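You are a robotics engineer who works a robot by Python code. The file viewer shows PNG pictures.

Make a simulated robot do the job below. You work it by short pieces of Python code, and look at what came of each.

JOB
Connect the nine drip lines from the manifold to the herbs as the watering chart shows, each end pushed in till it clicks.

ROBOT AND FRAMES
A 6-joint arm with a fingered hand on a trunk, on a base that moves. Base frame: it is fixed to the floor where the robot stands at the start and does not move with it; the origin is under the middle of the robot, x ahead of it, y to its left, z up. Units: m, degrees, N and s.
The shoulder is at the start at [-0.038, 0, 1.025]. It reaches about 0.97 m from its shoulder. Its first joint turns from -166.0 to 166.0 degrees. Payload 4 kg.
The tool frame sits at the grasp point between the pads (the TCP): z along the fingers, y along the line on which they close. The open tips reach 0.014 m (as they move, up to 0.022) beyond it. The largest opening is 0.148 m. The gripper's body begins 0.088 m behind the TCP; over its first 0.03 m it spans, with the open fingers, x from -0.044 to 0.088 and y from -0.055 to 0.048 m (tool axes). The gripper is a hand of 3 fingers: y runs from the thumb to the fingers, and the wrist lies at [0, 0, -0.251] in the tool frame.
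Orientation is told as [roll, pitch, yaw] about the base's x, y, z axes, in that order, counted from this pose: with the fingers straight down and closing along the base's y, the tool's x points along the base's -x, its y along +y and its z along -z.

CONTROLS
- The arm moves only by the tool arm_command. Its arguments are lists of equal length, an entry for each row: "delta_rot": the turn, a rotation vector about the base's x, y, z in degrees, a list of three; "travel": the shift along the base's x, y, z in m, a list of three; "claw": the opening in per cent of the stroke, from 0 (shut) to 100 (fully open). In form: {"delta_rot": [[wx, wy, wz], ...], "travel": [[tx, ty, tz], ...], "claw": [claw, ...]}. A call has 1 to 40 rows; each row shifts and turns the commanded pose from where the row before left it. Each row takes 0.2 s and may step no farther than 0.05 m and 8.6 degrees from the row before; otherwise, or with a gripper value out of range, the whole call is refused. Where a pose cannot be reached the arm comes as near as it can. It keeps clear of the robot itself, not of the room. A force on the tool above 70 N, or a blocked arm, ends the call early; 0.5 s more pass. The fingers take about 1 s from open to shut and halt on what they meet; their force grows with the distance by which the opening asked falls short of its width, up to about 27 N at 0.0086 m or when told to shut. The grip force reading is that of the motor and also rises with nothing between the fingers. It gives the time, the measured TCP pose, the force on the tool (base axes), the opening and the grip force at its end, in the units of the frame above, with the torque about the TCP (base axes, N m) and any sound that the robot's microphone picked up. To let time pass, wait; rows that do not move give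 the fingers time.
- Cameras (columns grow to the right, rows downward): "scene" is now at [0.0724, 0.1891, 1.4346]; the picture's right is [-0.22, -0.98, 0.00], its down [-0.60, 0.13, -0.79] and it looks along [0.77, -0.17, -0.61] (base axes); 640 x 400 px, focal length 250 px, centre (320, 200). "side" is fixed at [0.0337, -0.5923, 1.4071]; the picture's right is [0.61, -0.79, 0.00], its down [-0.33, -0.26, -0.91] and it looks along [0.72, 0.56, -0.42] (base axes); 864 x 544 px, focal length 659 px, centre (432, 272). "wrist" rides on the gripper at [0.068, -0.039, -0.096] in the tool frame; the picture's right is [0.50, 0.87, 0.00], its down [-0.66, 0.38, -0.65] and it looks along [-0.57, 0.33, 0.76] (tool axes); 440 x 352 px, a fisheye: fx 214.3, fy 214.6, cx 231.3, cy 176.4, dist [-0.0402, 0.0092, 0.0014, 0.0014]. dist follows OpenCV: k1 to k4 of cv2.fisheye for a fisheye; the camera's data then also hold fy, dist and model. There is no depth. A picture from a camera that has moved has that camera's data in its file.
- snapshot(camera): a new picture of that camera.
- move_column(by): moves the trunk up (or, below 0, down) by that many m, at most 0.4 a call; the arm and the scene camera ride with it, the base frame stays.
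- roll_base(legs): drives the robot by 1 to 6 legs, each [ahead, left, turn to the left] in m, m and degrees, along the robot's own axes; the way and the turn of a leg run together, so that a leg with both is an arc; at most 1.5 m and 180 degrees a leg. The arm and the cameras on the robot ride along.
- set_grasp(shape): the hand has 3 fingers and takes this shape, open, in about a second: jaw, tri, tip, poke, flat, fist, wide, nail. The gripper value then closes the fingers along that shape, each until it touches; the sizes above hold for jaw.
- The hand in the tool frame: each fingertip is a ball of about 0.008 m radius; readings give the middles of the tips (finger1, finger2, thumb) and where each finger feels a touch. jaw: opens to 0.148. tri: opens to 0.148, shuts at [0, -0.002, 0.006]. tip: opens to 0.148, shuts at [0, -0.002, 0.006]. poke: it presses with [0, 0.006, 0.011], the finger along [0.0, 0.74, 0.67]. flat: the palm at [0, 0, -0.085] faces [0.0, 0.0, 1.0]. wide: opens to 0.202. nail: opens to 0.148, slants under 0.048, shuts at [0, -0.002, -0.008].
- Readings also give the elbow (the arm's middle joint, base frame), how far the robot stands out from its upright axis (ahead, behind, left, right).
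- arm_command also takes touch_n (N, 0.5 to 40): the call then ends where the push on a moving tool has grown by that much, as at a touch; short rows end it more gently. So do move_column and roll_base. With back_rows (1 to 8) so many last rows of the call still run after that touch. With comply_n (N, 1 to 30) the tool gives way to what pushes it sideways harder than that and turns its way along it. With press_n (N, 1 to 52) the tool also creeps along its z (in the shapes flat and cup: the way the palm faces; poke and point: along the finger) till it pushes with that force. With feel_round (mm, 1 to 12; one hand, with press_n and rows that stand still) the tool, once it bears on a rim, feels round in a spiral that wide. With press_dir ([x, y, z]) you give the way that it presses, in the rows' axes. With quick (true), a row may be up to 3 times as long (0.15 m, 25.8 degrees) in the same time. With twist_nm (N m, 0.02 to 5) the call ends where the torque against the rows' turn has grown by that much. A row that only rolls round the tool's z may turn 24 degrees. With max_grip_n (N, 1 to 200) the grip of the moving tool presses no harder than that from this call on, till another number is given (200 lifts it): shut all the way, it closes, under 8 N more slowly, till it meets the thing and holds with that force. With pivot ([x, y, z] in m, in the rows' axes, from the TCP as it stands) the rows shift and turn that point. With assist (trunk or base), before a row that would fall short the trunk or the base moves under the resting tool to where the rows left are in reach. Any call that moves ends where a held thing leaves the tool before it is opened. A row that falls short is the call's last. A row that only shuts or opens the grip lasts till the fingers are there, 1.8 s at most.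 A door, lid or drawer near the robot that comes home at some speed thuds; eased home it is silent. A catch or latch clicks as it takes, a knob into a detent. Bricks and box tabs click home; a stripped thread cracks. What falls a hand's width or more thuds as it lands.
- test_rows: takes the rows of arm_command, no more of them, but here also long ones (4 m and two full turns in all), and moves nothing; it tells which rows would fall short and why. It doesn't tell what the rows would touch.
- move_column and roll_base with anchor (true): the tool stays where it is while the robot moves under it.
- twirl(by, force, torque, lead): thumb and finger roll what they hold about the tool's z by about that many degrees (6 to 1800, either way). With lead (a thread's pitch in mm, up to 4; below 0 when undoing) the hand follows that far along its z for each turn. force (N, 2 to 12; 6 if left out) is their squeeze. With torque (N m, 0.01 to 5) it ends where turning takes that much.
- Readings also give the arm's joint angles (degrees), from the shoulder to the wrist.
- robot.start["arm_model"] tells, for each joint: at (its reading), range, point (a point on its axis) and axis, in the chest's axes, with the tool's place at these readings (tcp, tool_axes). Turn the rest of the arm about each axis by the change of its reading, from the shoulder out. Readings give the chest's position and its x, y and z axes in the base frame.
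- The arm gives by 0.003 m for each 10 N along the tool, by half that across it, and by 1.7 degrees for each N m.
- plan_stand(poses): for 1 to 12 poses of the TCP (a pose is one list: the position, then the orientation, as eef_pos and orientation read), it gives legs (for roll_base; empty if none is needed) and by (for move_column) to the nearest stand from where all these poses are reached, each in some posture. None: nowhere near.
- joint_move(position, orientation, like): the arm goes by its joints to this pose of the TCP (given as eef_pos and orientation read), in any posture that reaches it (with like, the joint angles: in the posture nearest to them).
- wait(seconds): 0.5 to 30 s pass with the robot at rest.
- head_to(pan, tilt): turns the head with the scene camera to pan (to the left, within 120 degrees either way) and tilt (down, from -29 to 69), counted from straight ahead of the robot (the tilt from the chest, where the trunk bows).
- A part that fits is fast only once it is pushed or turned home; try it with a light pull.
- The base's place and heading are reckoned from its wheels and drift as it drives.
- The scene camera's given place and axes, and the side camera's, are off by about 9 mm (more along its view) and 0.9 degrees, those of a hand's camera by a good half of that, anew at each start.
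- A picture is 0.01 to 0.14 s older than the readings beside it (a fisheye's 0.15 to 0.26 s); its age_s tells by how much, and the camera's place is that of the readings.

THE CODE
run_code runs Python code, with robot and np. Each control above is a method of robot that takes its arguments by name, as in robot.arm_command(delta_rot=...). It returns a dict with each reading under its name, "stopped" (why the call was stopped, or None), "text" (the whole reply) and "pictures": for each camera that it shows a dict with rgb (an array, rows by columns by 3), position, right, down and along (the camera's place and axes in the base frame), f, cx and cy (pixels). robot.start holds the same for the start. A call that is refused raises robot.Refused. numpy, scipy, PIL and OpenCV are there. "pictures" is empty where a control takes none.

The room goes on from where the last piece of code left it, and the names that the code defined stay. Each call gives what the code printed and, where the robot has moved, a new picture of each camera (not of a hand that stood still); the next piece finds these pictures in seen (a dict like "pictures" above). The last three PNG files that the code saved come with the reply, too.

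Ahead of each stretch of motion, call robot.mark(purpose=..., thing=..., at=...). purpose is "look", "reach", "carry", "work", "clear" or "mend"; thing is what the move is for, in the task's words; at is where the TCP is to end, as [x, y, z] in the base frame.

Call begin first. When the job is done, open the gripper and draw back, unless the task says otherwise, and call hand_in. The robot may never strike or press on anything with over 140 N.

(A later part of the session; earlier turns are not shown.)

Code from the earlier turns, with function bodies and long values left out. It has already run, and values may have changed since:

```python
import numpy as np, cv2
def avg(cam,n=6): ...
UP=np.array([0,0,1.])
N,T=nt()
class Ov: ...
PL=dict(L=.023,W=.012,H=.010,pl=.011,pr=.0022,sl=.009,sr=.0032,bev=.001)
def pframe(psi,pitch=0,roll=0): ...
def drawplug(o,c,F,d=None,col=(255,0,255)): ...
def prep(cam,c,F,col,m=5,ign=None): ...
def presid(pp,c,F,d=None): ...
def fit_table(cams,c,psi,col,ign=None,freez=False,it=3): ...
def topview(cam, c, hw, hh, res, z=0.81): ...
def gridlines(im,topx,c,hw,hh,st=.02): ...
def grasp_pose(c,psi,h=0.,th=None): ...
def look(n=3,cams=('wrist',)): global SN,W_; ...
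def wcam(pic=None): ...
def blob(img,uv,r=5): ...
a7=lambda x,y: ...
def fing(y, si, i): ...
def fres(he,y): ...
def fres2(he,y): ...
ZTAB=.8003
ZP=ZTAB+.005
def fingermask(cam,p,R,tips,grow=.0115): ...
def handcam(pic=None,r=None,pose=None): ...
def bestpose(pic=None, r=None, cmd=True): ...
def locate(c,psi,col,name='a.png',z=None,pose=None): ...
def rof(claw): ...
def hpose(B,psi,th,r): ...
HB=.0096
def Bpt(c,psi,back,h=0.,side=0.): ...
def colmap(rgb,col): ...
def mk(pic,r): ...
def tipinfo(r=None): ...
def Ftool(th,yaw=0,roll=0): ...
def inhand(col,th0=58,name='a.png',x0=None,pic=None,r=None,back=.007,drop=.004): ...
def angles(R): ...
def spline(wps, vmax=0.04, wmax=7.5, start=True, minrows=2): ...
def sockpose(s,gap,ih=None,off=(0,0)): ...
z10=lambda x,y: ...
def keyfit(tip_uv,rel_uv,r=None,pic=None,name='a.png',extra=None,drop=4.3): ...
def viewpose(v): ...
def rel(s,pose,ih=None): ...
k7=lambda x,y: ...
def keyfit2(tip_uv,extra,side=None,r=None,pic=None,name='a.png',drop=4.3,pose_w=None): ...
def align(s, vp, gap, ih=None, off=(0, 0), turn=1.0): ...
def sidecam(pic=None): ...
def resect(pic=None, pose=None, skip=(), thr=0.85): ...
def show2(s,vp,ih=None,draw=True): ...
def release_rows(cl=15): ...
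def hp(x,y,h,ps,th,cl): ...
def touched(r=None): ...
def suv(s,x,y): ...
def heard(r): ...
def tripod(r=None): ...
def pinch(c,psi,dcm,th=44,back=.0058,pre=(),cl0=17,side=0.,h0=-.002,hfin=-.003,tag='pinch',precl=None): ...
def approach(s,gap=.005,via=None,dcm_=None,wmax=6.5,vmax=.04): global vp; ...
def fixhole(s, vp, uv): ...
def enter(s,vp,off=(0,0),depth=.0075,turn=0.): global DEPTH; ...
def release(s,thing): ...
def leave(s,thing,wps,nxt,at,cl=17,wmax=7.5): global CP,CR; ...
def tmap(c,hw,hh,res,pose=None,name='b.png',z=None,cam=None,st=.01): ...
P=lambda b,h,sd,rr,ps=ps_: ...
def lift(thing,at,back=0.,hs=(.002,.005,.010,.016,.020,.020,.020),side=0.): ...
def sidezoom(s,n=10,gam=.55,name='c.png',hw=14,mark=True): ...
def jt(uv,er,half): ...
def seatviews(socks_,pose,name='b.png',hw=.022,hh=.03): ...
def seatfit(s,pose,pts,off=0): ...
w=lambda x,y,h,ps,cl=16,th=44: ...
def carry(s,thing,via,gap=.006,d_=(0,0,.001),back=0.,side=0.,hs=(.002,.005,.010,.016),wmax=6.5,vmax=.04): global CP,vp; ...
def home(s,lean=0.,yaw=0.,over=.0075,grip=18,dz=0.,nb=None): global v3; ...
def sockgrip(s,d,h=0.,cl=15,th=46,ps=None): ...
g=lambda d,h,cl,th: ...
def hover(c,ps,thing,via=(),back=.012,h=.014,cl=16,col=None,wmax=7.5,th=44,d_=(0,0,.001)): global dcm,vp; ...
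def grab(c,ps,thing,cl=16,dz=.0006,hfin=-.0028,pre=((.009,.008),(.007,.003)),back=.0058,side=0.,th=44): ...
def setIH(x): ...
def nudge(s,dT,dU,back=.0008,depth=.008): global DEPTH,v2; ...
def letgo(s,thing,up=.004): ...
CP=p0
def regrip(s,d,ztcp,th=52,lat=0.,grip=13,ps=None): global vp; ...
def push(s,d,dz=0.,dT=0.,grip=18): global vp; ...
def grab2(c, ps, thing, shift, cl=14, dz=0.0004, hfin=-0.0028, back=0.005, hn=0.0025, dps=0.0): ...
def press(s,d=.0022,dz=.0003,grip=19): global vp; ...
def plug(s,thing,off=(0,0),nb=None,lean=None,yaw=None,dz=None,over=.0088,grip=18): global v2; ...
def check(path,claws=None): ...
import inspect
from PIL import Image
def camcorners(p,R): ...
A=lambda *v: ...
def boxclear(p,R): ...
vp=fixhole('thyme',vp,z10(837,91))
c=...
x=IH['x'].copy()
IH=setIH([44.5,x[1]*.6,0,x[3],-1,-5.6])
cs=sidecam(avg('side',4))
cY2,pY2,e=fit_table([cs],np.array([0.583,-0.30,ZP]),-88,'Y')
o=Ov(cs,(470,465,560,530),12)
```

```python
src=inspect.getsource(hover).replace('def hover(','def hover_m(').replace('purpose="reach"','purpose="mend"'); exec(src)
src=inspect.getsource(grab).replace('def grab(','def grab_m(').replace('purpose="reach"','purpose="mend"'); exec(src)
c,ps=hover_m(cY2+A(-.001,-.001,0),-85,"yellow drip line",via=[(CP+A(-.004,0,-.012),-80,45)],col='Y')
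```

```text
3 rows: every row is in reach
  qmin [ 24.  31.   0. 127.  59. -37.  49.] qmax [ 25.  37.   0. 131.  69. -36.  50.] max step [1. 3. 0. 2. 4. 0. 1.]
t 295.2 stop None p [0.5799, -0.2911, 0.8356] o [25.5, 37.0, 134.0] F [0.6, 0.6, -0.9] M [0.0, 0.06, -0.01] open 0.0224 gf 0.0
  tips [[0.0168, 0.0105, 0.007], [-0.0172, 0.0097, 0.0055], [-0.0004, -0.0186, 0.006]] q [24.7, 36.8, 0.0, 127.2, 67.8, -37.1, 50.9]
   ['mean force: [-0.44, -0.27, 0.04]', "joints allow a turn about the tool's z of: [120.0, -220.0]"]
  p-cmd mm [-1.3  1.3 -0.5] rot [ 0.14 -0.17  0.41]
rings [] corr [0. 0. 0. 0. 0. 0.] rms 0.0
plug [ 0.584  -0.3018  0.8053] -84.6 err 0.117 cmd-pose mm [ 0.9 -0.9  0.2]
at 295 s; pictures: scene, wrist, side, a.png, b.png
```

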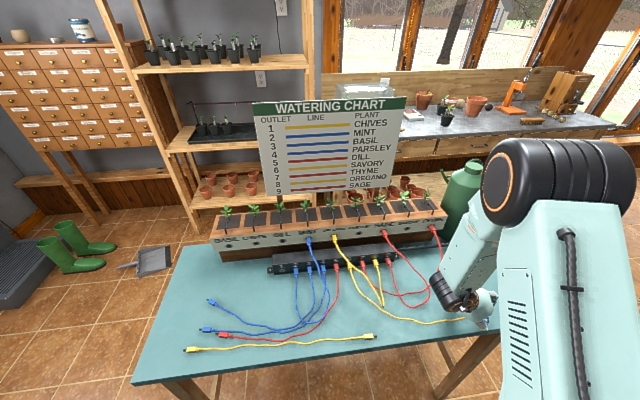

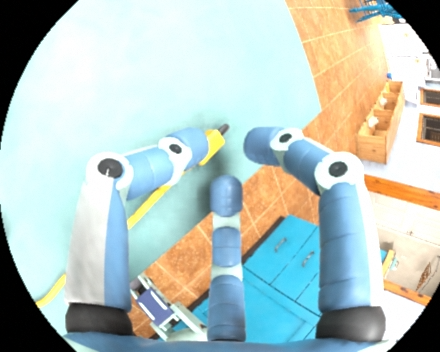

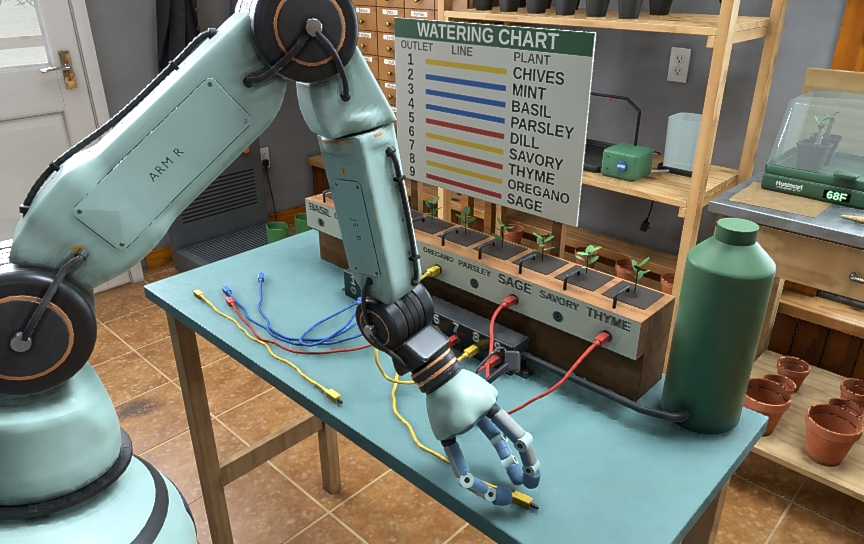

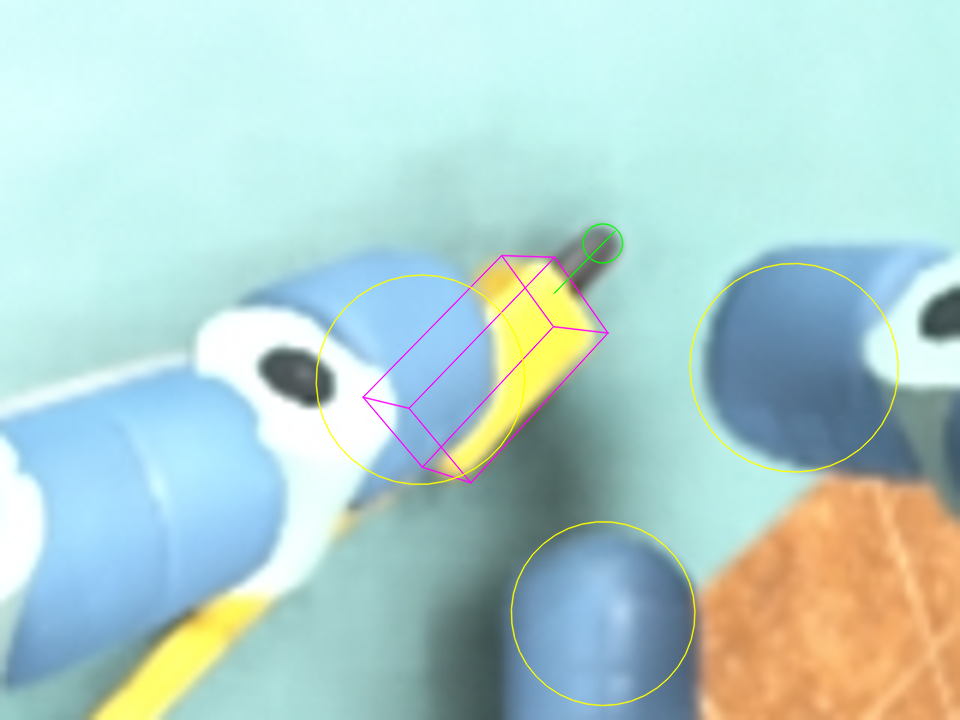

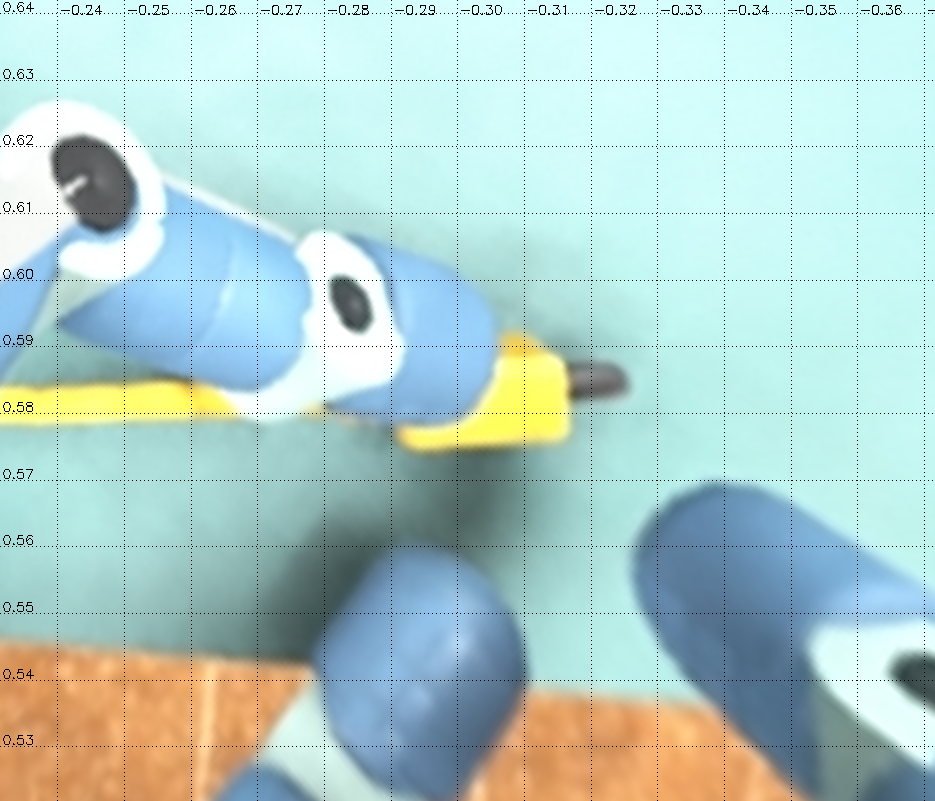

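```python
grab_m(c,-85.5,"yellow drip line",dz=0.,back=.0064)
```

```text
t 297.8 stop None p [0.5845, -0.2977, 0.8185] o [25.5, 37.2, 133.2] F [1.1, 0.4, 1.8] M [0.03, -0.02, 0.03] open 0.0162 gf 7.3
  tips [[0.0065, 0.0029, 0.0006], [-0.0113, 0.008, 0.0045], [0.0001, -0.0136, 0.0051]] q [24.9, 40.2, 0.0, 124.8, 66.9, -37.5, 52.4]
   ['mean force: [0.72, 0.09, 1.63]', 'touch: [-, [-0.0083, 0.002, 0.0046], [-0.0028, -0.0097, 0.0074]]', "joints allow a turn about the tool's z of: [120.0, -220.0]"]
  p-cmd mm [0.  0.3 1.2] rot [-0.01 -0.31  0.11]
    top u,l,z mm [7.1 0.7 0.6] height over table 22.7
    right u,l,z mm [ -5.8 -12.6   4.5] height over table 10.9
    left u,l,z mm [-6.7 11.8  5.1] height over table 9.9
    touch right [-6.2 -5.9  4.6] height 10.6
    touch left [-7.3  7.   7.4] height 7.9
gf 9.9 F [0.0, 0.5, 0.5] open 0.0151
    top u,l,z mm [ 4.6 -0.1  0.7] height over table 20.9
    right u,l,z mm [ -5.8 -12.6   4.5] height over table 10.9
    left u,l,z mm [-6.7 11.6  3.9] height over table 10.8
    touch top [ 1.7 -2.4  9. ] height 12.9
    touch right [-5.2 -6.6  3.8] height 11.8
    touch left [-6.7  5.6  5.3] height 9.8
True
at 298 s; pictures: scene, wrist, side, a.png
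```

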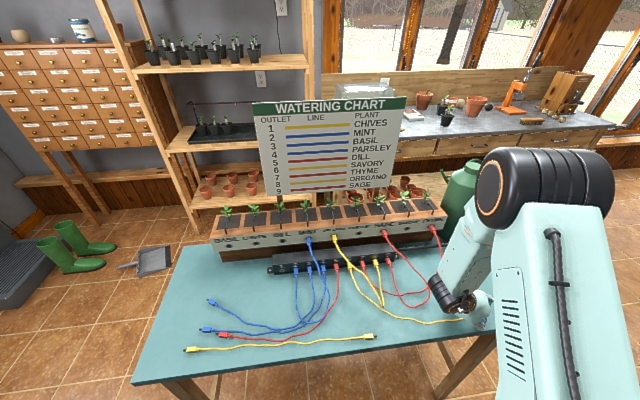

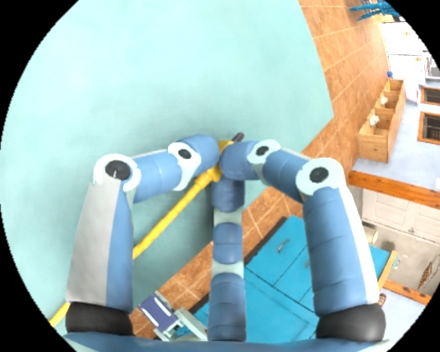

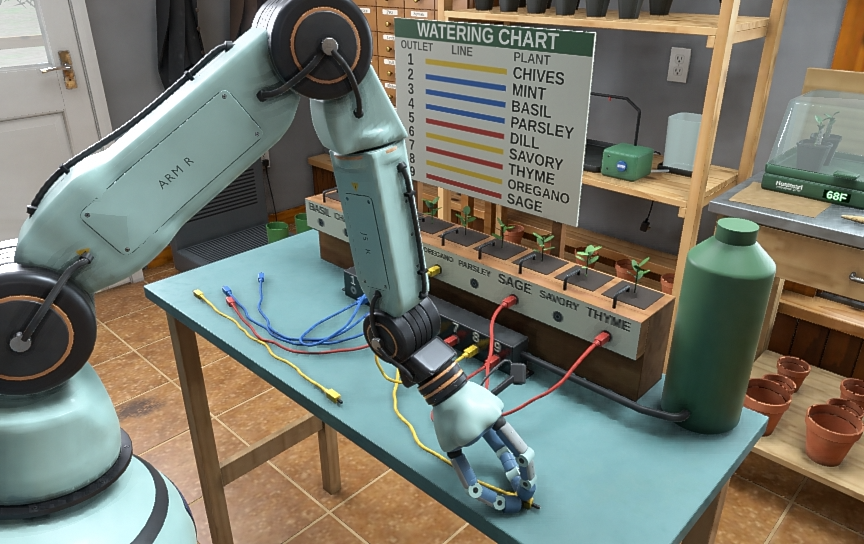

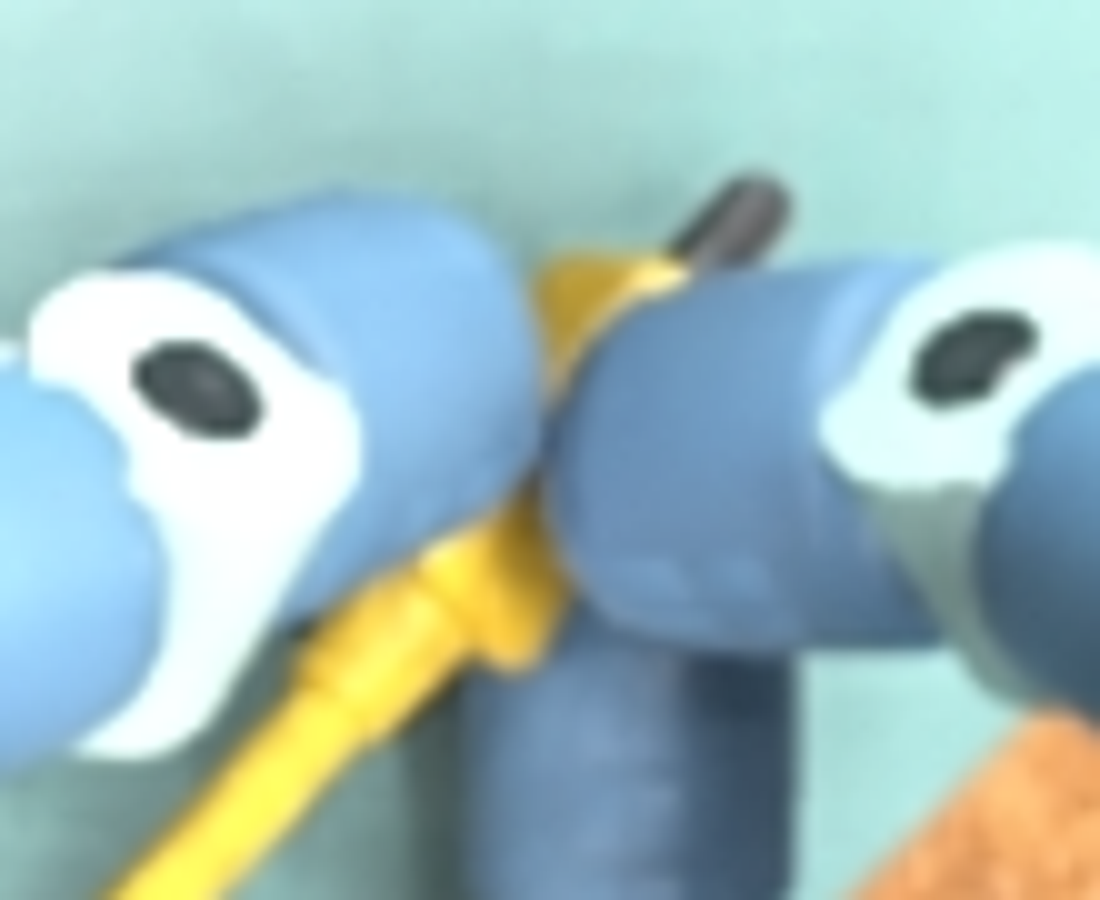

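```python
IH=keyfit2(z10(755,207),[((1,1,1),z10(662,268)),((1,1,-1),z10(552,268)),((-1,-1,1),z10(520,660)),((-1,1,1),z10(425,565))],name='c.png',drop=5.5)
x=IH['x'].copy(); IH=setIH([44.5,x[1]*.6,0,x[3],-1,-5.6])
carry('savory',"yellow drip line",lambda pg,ps,th:[(A(.605,-.268,.875),-76,45),(A(.69,-.228,.933),-40,47.5),(pg-N*.04+UP*.008,ps-6,th+1)],back=.004,d_=(0,-.0005,.0005),vmax=.034)
```

```text
in hand: th,yaw,roll,fwd,left,up [42.1  3.8 -0.6  6.2 -0.7 -5.2] sd [1.5 1.1 3.6 0.4 0.4 0.8] res [-0.7  0.4 -0.  -0.   1.7 -1.4  0.5  0.9 -0.6 -0.5 -0.4  0.8 -0.1 -0.1 -0.1  0.2] tip u,l,z [11.8  0.7 27.6]
20 rows: every row is in reach
  qmin [ 22.  22.   0. 110. -50. -38.  47.] qmax [ 27.  40.   0. 134.  70. -20.  98.] max step [ 1.  3.  0.  5. 14.  2. 10.]
t 302.9 stop None p [0.8216, -0.1871, 0.9203] o [25.8, 37.3, -148.9] F [-0.9, 0.1, 0.2] M [0.02, -0.03, 0.0] open 0.0143 gf 10.5
  tips [[0.0031, 0.0021, 0.001], [-0.0113, 0.0054, 0.0035], [-0.0003, -0.0129, 0.0054]] q [26.2, 31.7, 0.0, 110.5, -50.5, -20.0, 98.3]
   ['mean force: [0.33, 0.06, -0.12]', 'touch: [[-0.0009, 0.0023, 0.0078], [-0.0097, 0.0016, 0.0052], [-0.0032, -0.0094, 0.0047]]', "joints allow a turn about the tool's z of: [70.0, -270.0]"]
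  p-cmd mm [-0.7  1.7 -0. ] rot [ 0.21  0.21 -0.03]
    top u,l,z mm [ 3.7 -0.3  1. ] height over table 121.9
    right u,l,z mm [ -7.1 -10.3   3.5] height over table 112.5
    left u,l,z mm [-6.7 11.   5.4] height over table 111.5
    touch top [ 0.4 -2.4  7.8] height 114.7
    touch right [-7.6 -6.2  5.2] height 111.0
    touch left [-7.5  6.5  4.7] height 111.4
rings ['savory'] corr [ 0.    0.03  0.   -1.3   0.25 -0.91] rms 0.73
savory tip: gap 8.7 right -1.0 up -1.0 mm; axis right 0.0 up -0.2 deg
wrist origin (185, 95) x10; side origin (np.int64(527), np.int64(296)) x20 from column 900
at 303 s; pictures: scene, wrist, side, b.png, a.png, c.png
```

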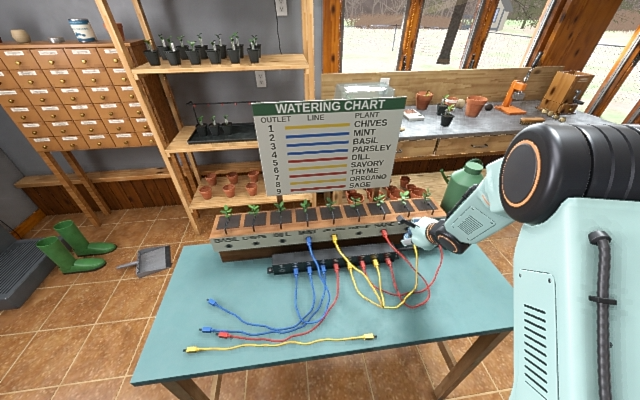

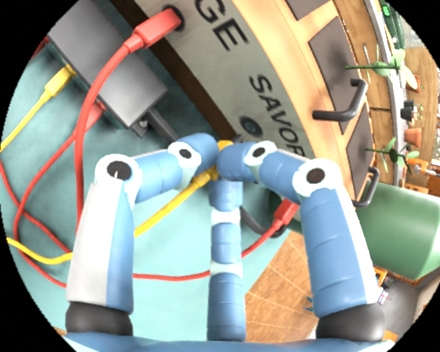

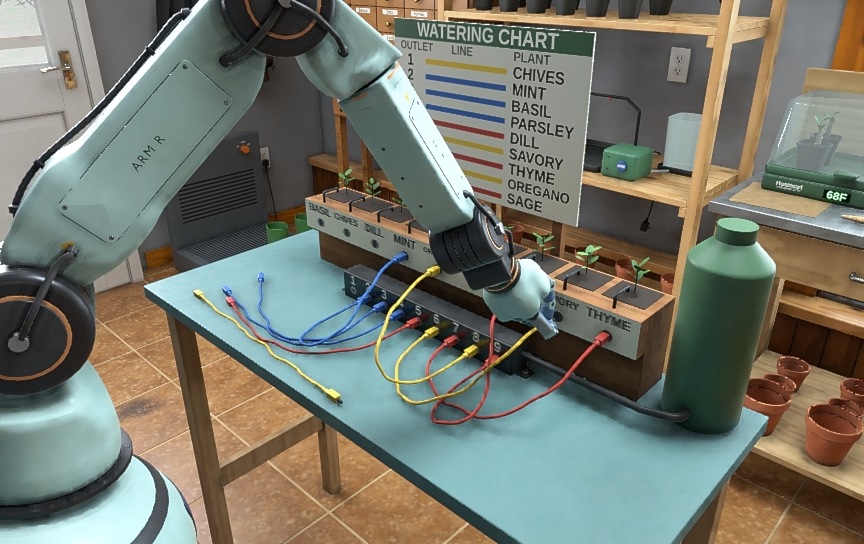

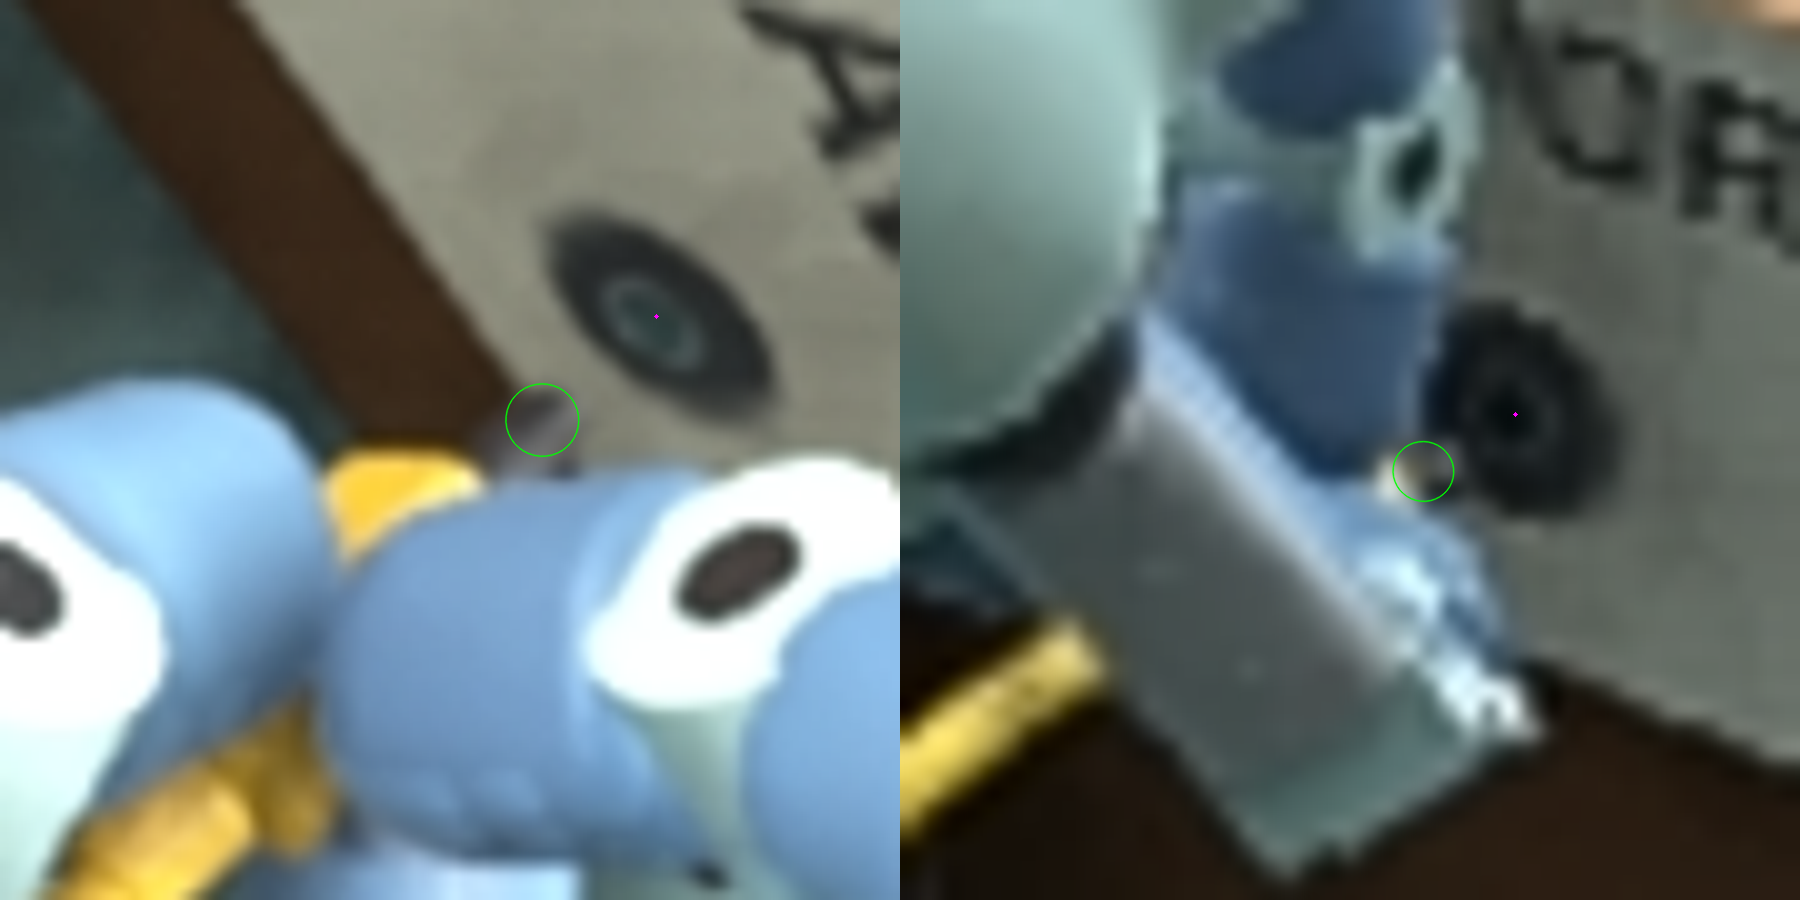

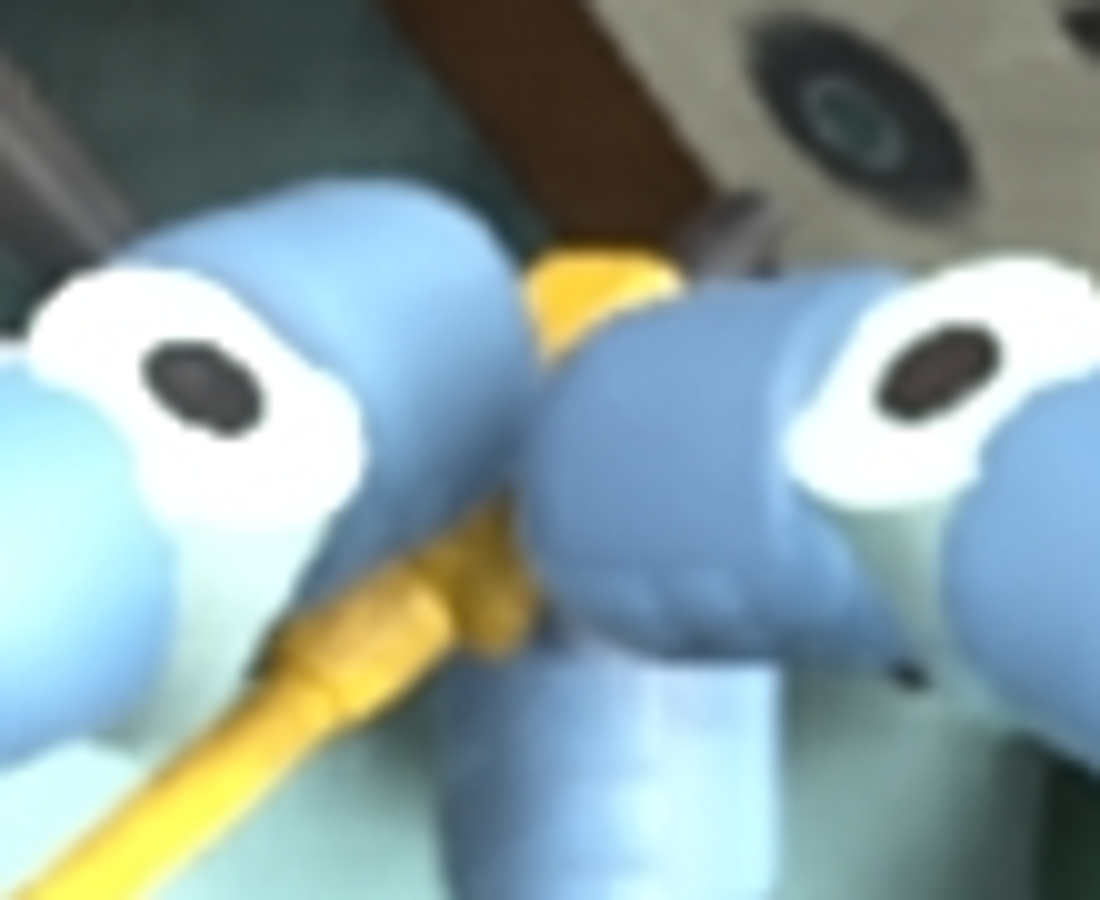

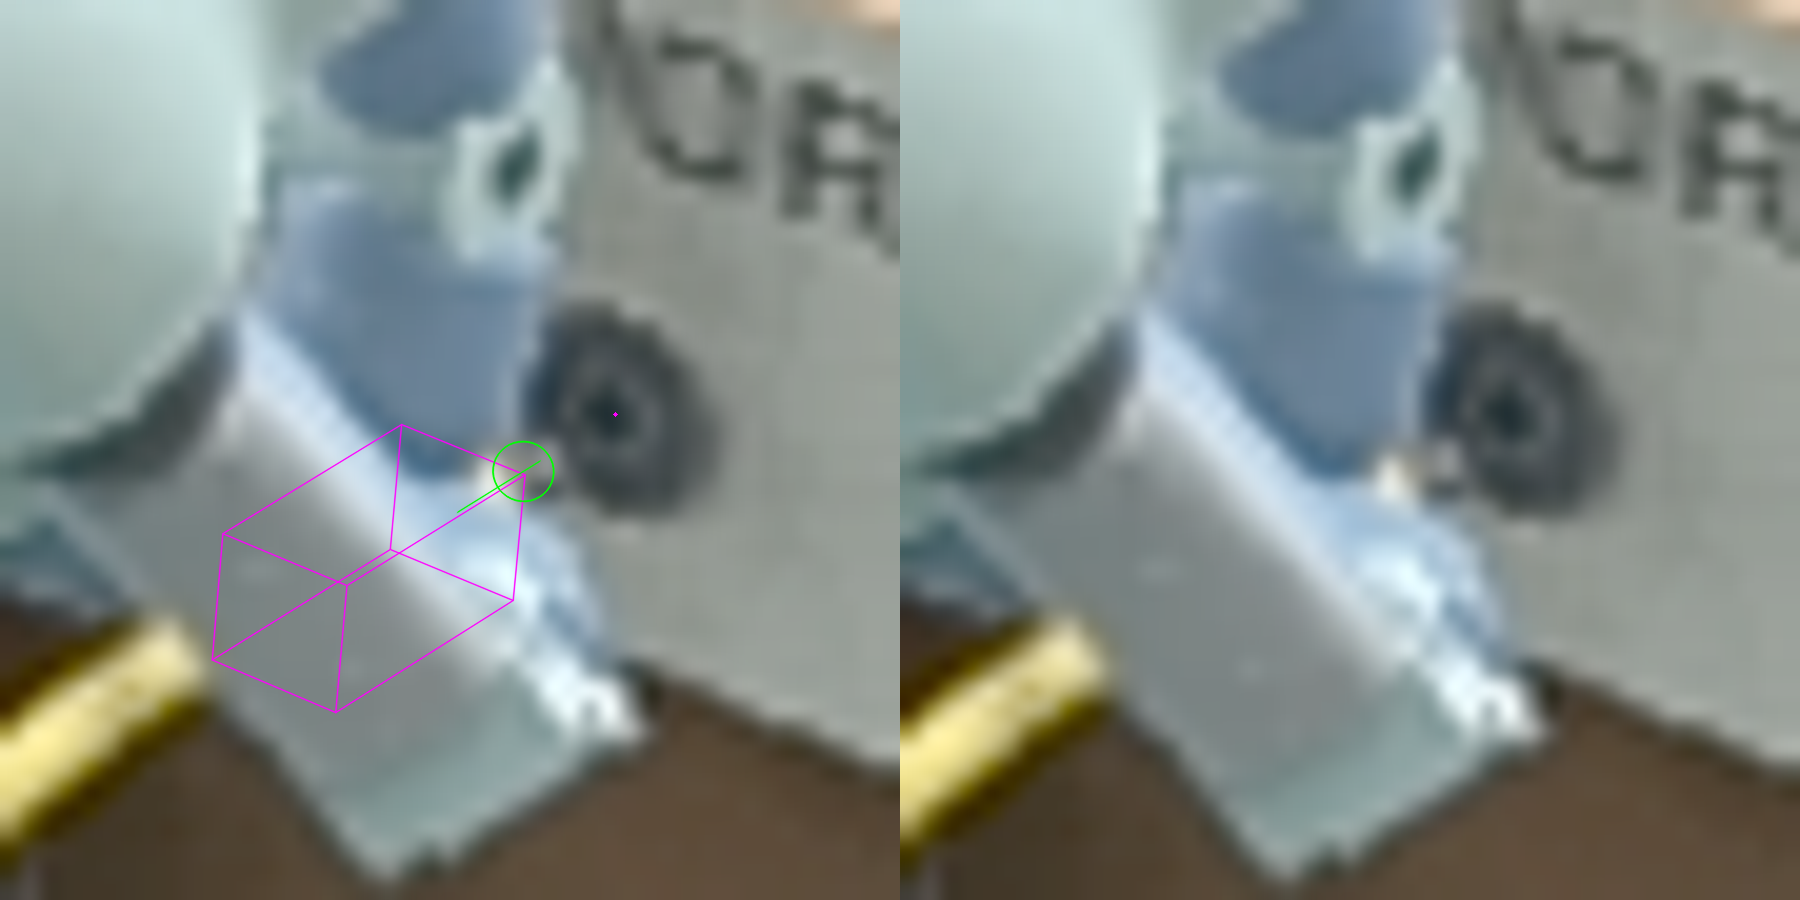

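```python
vp=fixhole('savory',vp,z10(853,122))
ex=[((1,1,1),z10(660,265)),((1,1,-1),z10(545,262)),((-1,-1,1),z10(500,648)),((-1,1,1),z10(415,558))]
IH=keyfit2(z10(746,226),ex,name='c.png',drop=5.5); rel('savory',vp)
IH=keyfit2(z10(746,226),ex,side=suv('savory',1440,470),pose_w=vp,name='c.png',drop=5.5); rel('savory',vp)
```

```text
hole shift mm [0.39 0.1  0.17]
in hand: th,yaw,roll,fwd,left,up [44.3 -0.7  1.3  6.3 -0.8 -5. ] sd [1.4 1.1 3.5 0.4 0.4 0.8] res [-0.6 -0.3 -0.   0.7  1.7 -0.4  0.4  1.5 -0.7 -1.4 -0.3 -0.1  0.2 -0.1 -0.2  0.4] tip u,l,z [10.6 -0.7 28.4]
savory tip: gap 8.5 right -0.8 up -0.7 mm; axis right 3.0 up 0.0 deg
in hand: th,yaw,roll,fwd,left,up [44.3 -0.9  0.8  6.5 -0.9 -5.3] sd [1.3 1.  3.5 0.3 0.4 0.7] res [-0.5 -0.1 -1.1  0.3  0.   0.6  1.8 -0.3  0.5  1.3 -0.6 -1.7 -0.3 -0.2  0.1 -0.1 -0.5  0.1] tip u,l,z [10.5 -1.  28.8]
savory tip: gap 8.3 right -0.4 up -1.1 mm; axis right 3.2 up -0.0 deg
at 303 s; pictures: c.png
```

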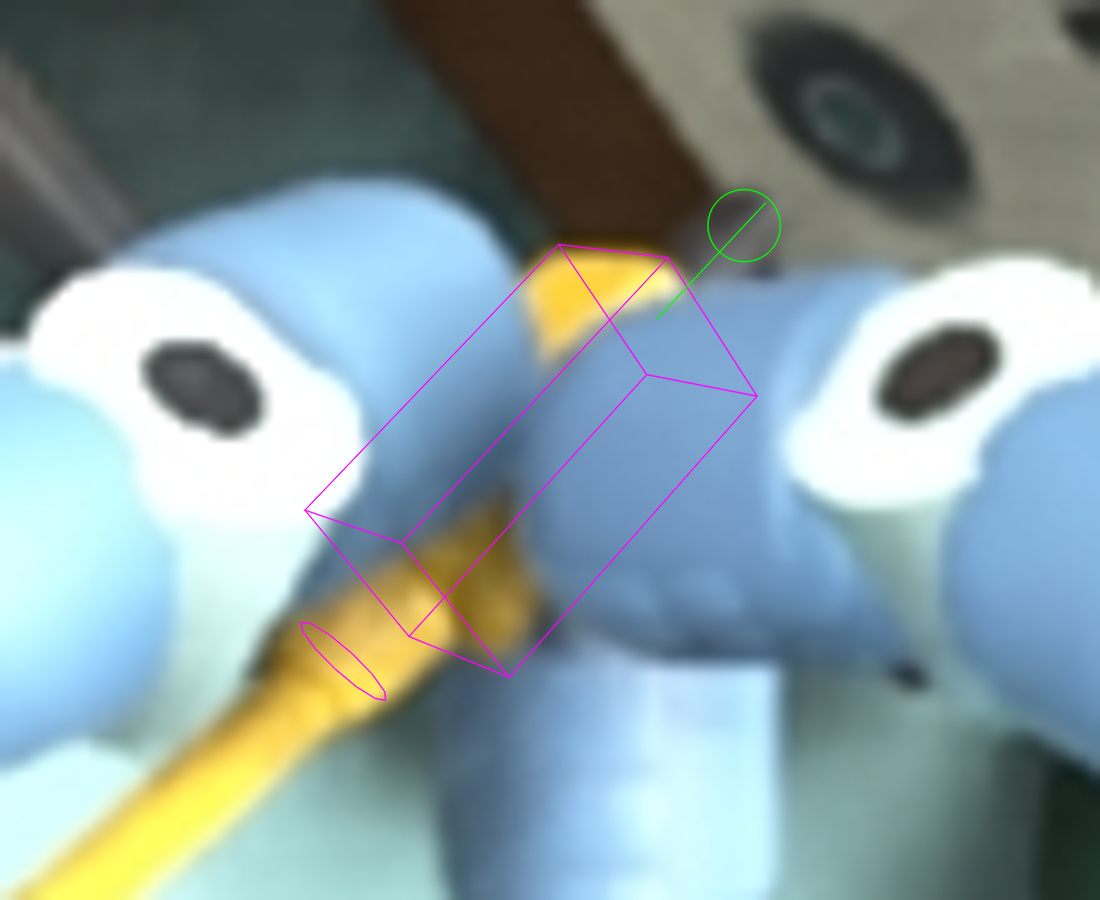

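```python
plug('savory',"yellow drip line",off=(0,.0001))
```

```text
t 304.8 stop stopped in row 6: the force on the tool changed by as much as was asked; the commanded pose now lies on the row's line, as far along as the tool got p [0.8356, -0.1897, 0.9213] o [25.8, 37.3, -148.9] F [0.9, 0.3, -0.5] M [-0.01, -0.03, 0.04] open 0.0142 gf 10.1
  tips [[0.0027, 0.0023, 0.0005], [-0.0113, 0.0054, 0.0035], [-0.0003, -0.0129, 0.0054]] q [25.8, 32.7, 0.0, 107.8, -53.3, -18.8, 101.7]
   ['touch: [-, [-0.0089, 0.0017, 0.0042], [-0.0027, -0.0086, 0.0051]]', "joints allow a turn about the tool's z of: [70.0, -270.0]", "stopped in row 6: the force on the tool changed by as much as was asked; the commanded pose now lies on the row's line, as far along as the tool got"]
  p-cmd mm [-2.4  1.  -0.2] rot [ 0.21  0.21 -0.03]
    top u,l,z mm [ 3.5 -0.6  0.5] height over table 123.1
    right u,l,z mm [ -7.1 -10.3   3.5] height over table 113.5
    left u,l,z mm [-6.7 11.   5.4] height over table 112.5
    touch right [-6.9 -5.9  4.2] height 113.2
    touch left [-6.6  6.1  5.1] height 112.7
rings [] corr [0. 0. 0. 0. 0. 0.] rms 0.0
savory tip: gap -6.0 right 0.8 up 1.2 mm; axis right 3.2 up -0.1 deg
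tips over axis 6.5 mm; lean 1.0 yaw 2.2 dz -0.9
t 306.4 stop None p [0.8424, -0.1912, 0.922] o [26.9, 38.1, -146.0] F [-12.7, 1.9, 2.5] M [0.01, 0.04, 0.04] open 0.014 gf 18.0
  tips [[-0.0003, -0.0002, -0.0024], [-0.012, 0.0044, 0.0043], [-0.0003, -0.0129, 0.0054]] q [26.2, 33.9, 0.0, 105.9, -57.1, -20.3, 103.4]
   ['touch: [[-0.0031, -0.0017, 0.0064], [-0.0089, 0.0014, 0.0041], [-0.0026, -0.0083, 0.0063]]', "joints allow a turn about the tool's z of: [70.0, -270.0]", 'heard: snap']
  p-cmd mm [-6.7  0.4  1.9] rot [-0.2  -0.11 -0.01]
    top u,l,z mm [-0.4  0.  -2.4] height over table 123.1
    right u,l,z mm [-8.2 -9.8  4.3] height over table 112.8
    left u,l,z mm [-6.7 11.   5.4] height over table 113.1
    touch top [-3.5 -0.1  6.4] height 114.7
    touch right [-7.  -5.7  4.1] height 113.8
    touch left [-6.4  5.9  6.3] height 112.7
HEARD snap
rings [] corr [0. 0. 0. 0. 0. 0.] rms 0.0
savory tip: gap -13.9 right 0.4 up 1.8 mm; axis right 1.0 up 1.0 deg
at 306 s; pictures: scene, wrist, side, a.png, b.png
```

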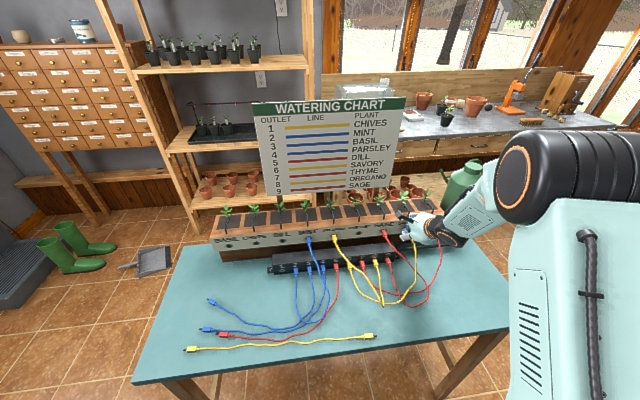

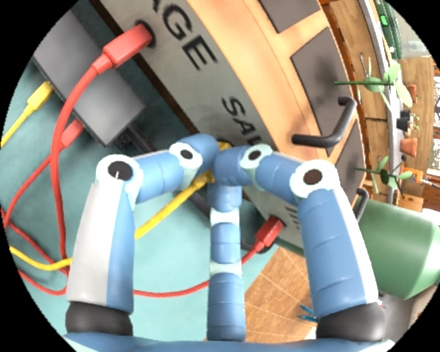

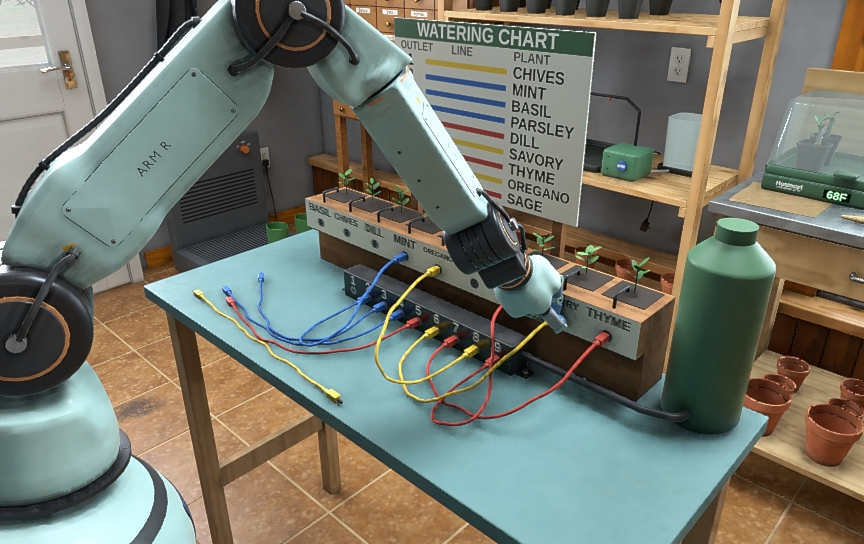

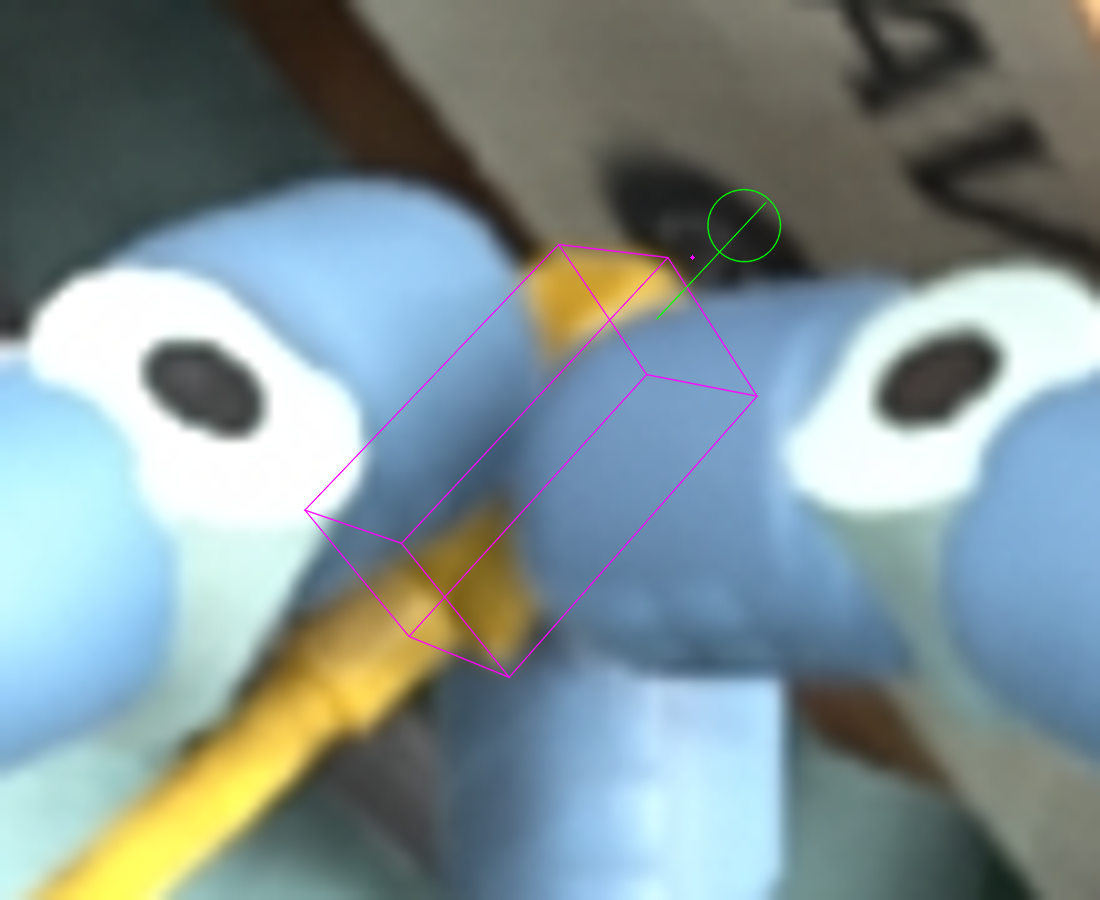

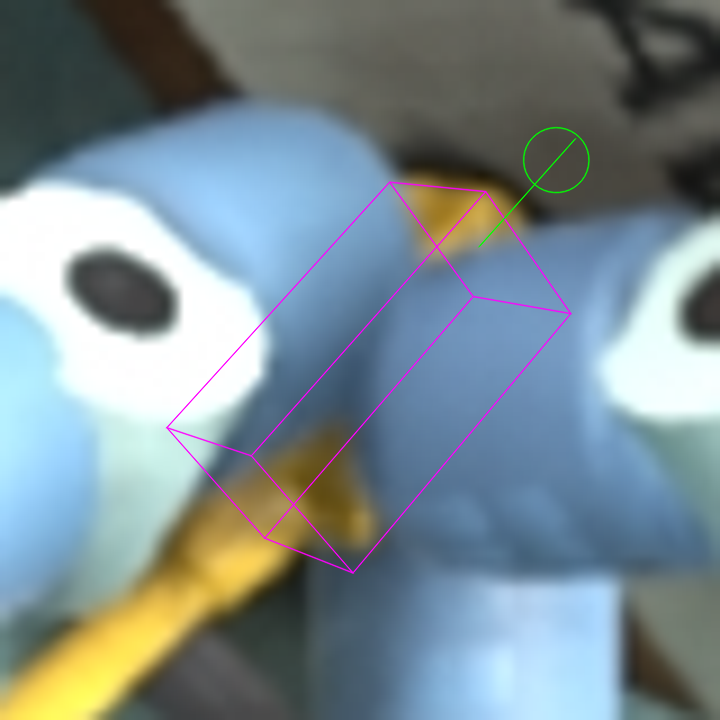

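```python
cs=sidecam(avg('side',6))
tmap((0.75,0.27),.2,.3,.0005,cam=cs,name='a.png',st=.02)
E={}
for k,p,ps_,col in (('Y1L',(.66,.497),82,'Y'),('Y1R',(.592,.043),-100,'Y'),('B2L',(.79,.465),50,'B'),('B1L',(.712,.475),70,'B'),('R1L',(.688,.425),65,'R')):
    E[k]=fit_table([cs],A(*p,ZP),ps_,col); print(k,E[k])
r=robot.snapshot(camera='scene'); im=Image.fromarray(avg('scene',6)['rgb'].astype(np.uint8)).crop((130,220,400,390)); im.resize((1620,1020),Image.LANCZOS).save('b.png')
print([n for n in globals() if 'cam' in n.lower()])
```

```text
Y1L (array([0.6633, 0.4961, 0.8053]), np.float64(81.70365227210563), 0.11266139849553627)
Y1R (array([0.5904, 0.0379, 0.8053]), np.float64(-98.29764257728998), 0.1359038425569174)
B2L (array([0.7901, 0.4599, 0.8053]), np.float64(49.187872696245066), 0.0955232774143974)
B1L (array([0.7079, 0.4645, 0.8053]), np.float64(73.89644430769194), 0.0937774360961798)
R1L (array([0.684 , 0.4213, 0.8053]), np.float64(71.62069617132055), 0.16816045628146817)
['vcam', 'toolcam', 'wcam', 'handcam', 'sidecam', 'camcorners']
at 306 s; pictures: a.png, b.png
```

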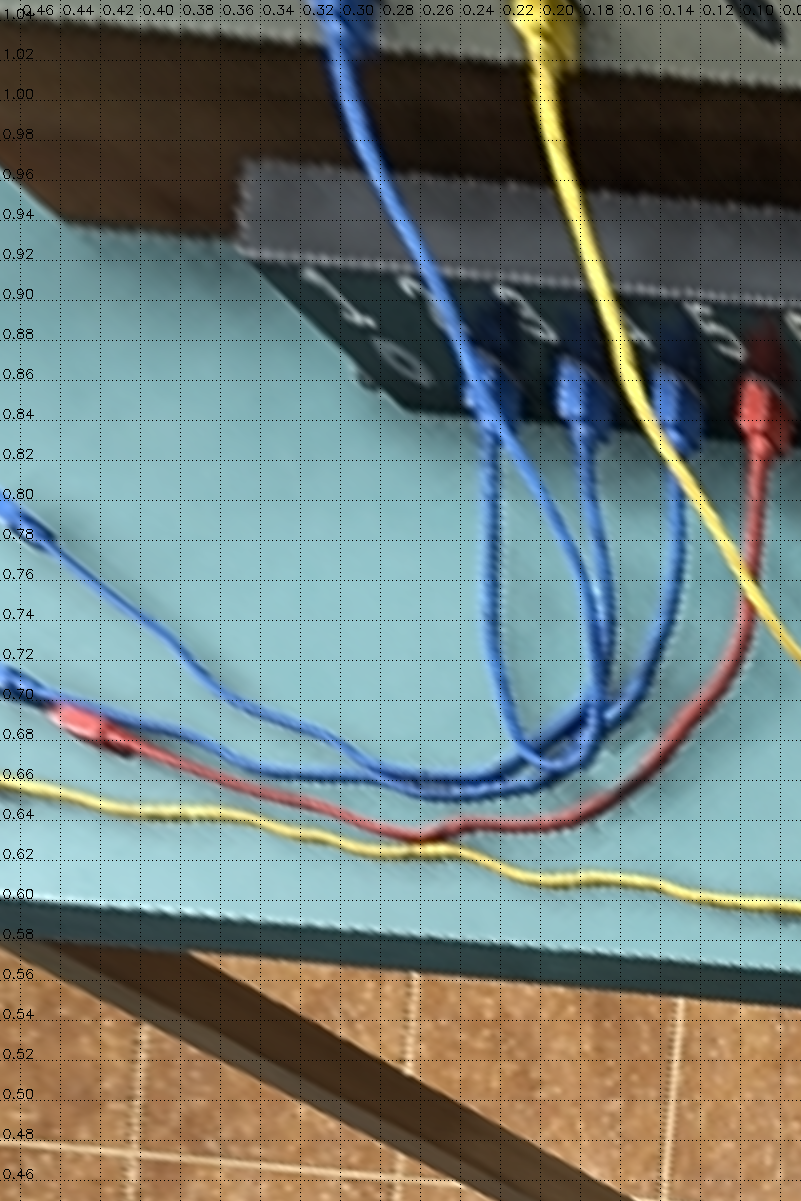

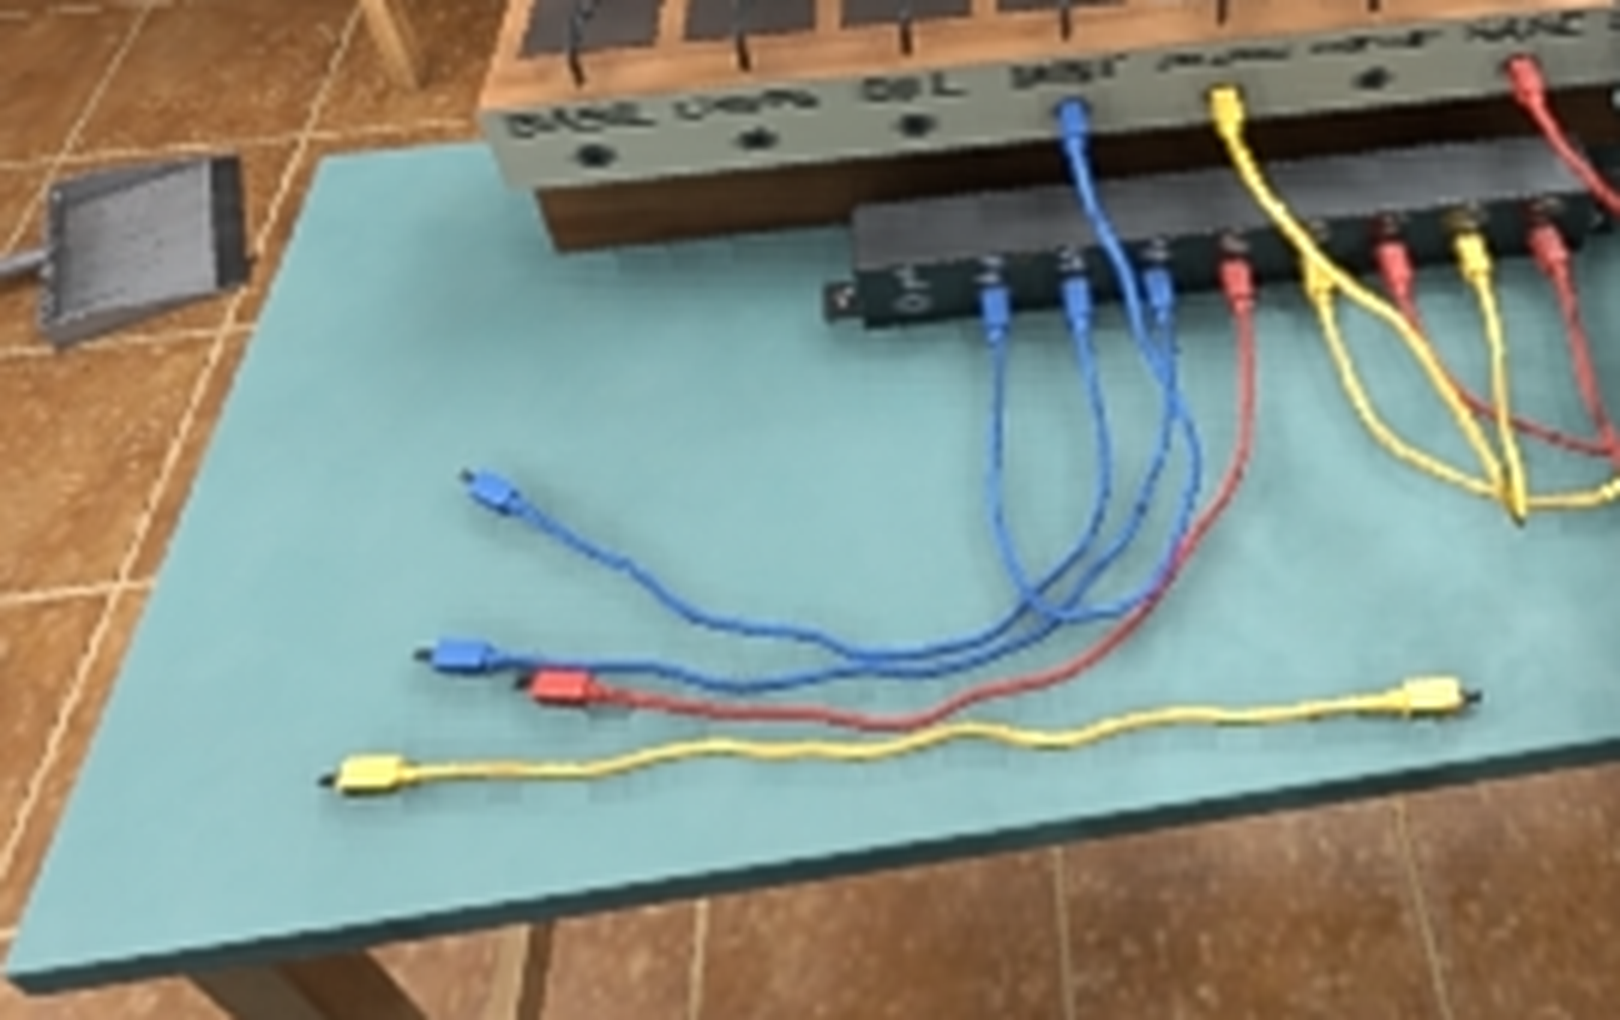

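```python
ps_=avg('side',10); Image.fromarray(ps_['rgb'].astype(np.uint8)).crop((240,290,400,370)).resize((1760,880),Image.BICUBIC).save('a.png')
pc=avg('scene',10); Image.fromarray(pc['rgb'].astype(np.uint8)).crop((240,295,340,345)).resize((1600,800),Image.BICUBIC).save('b.png')
```

```text
at 306 s; pictures: a.png, b.png
```

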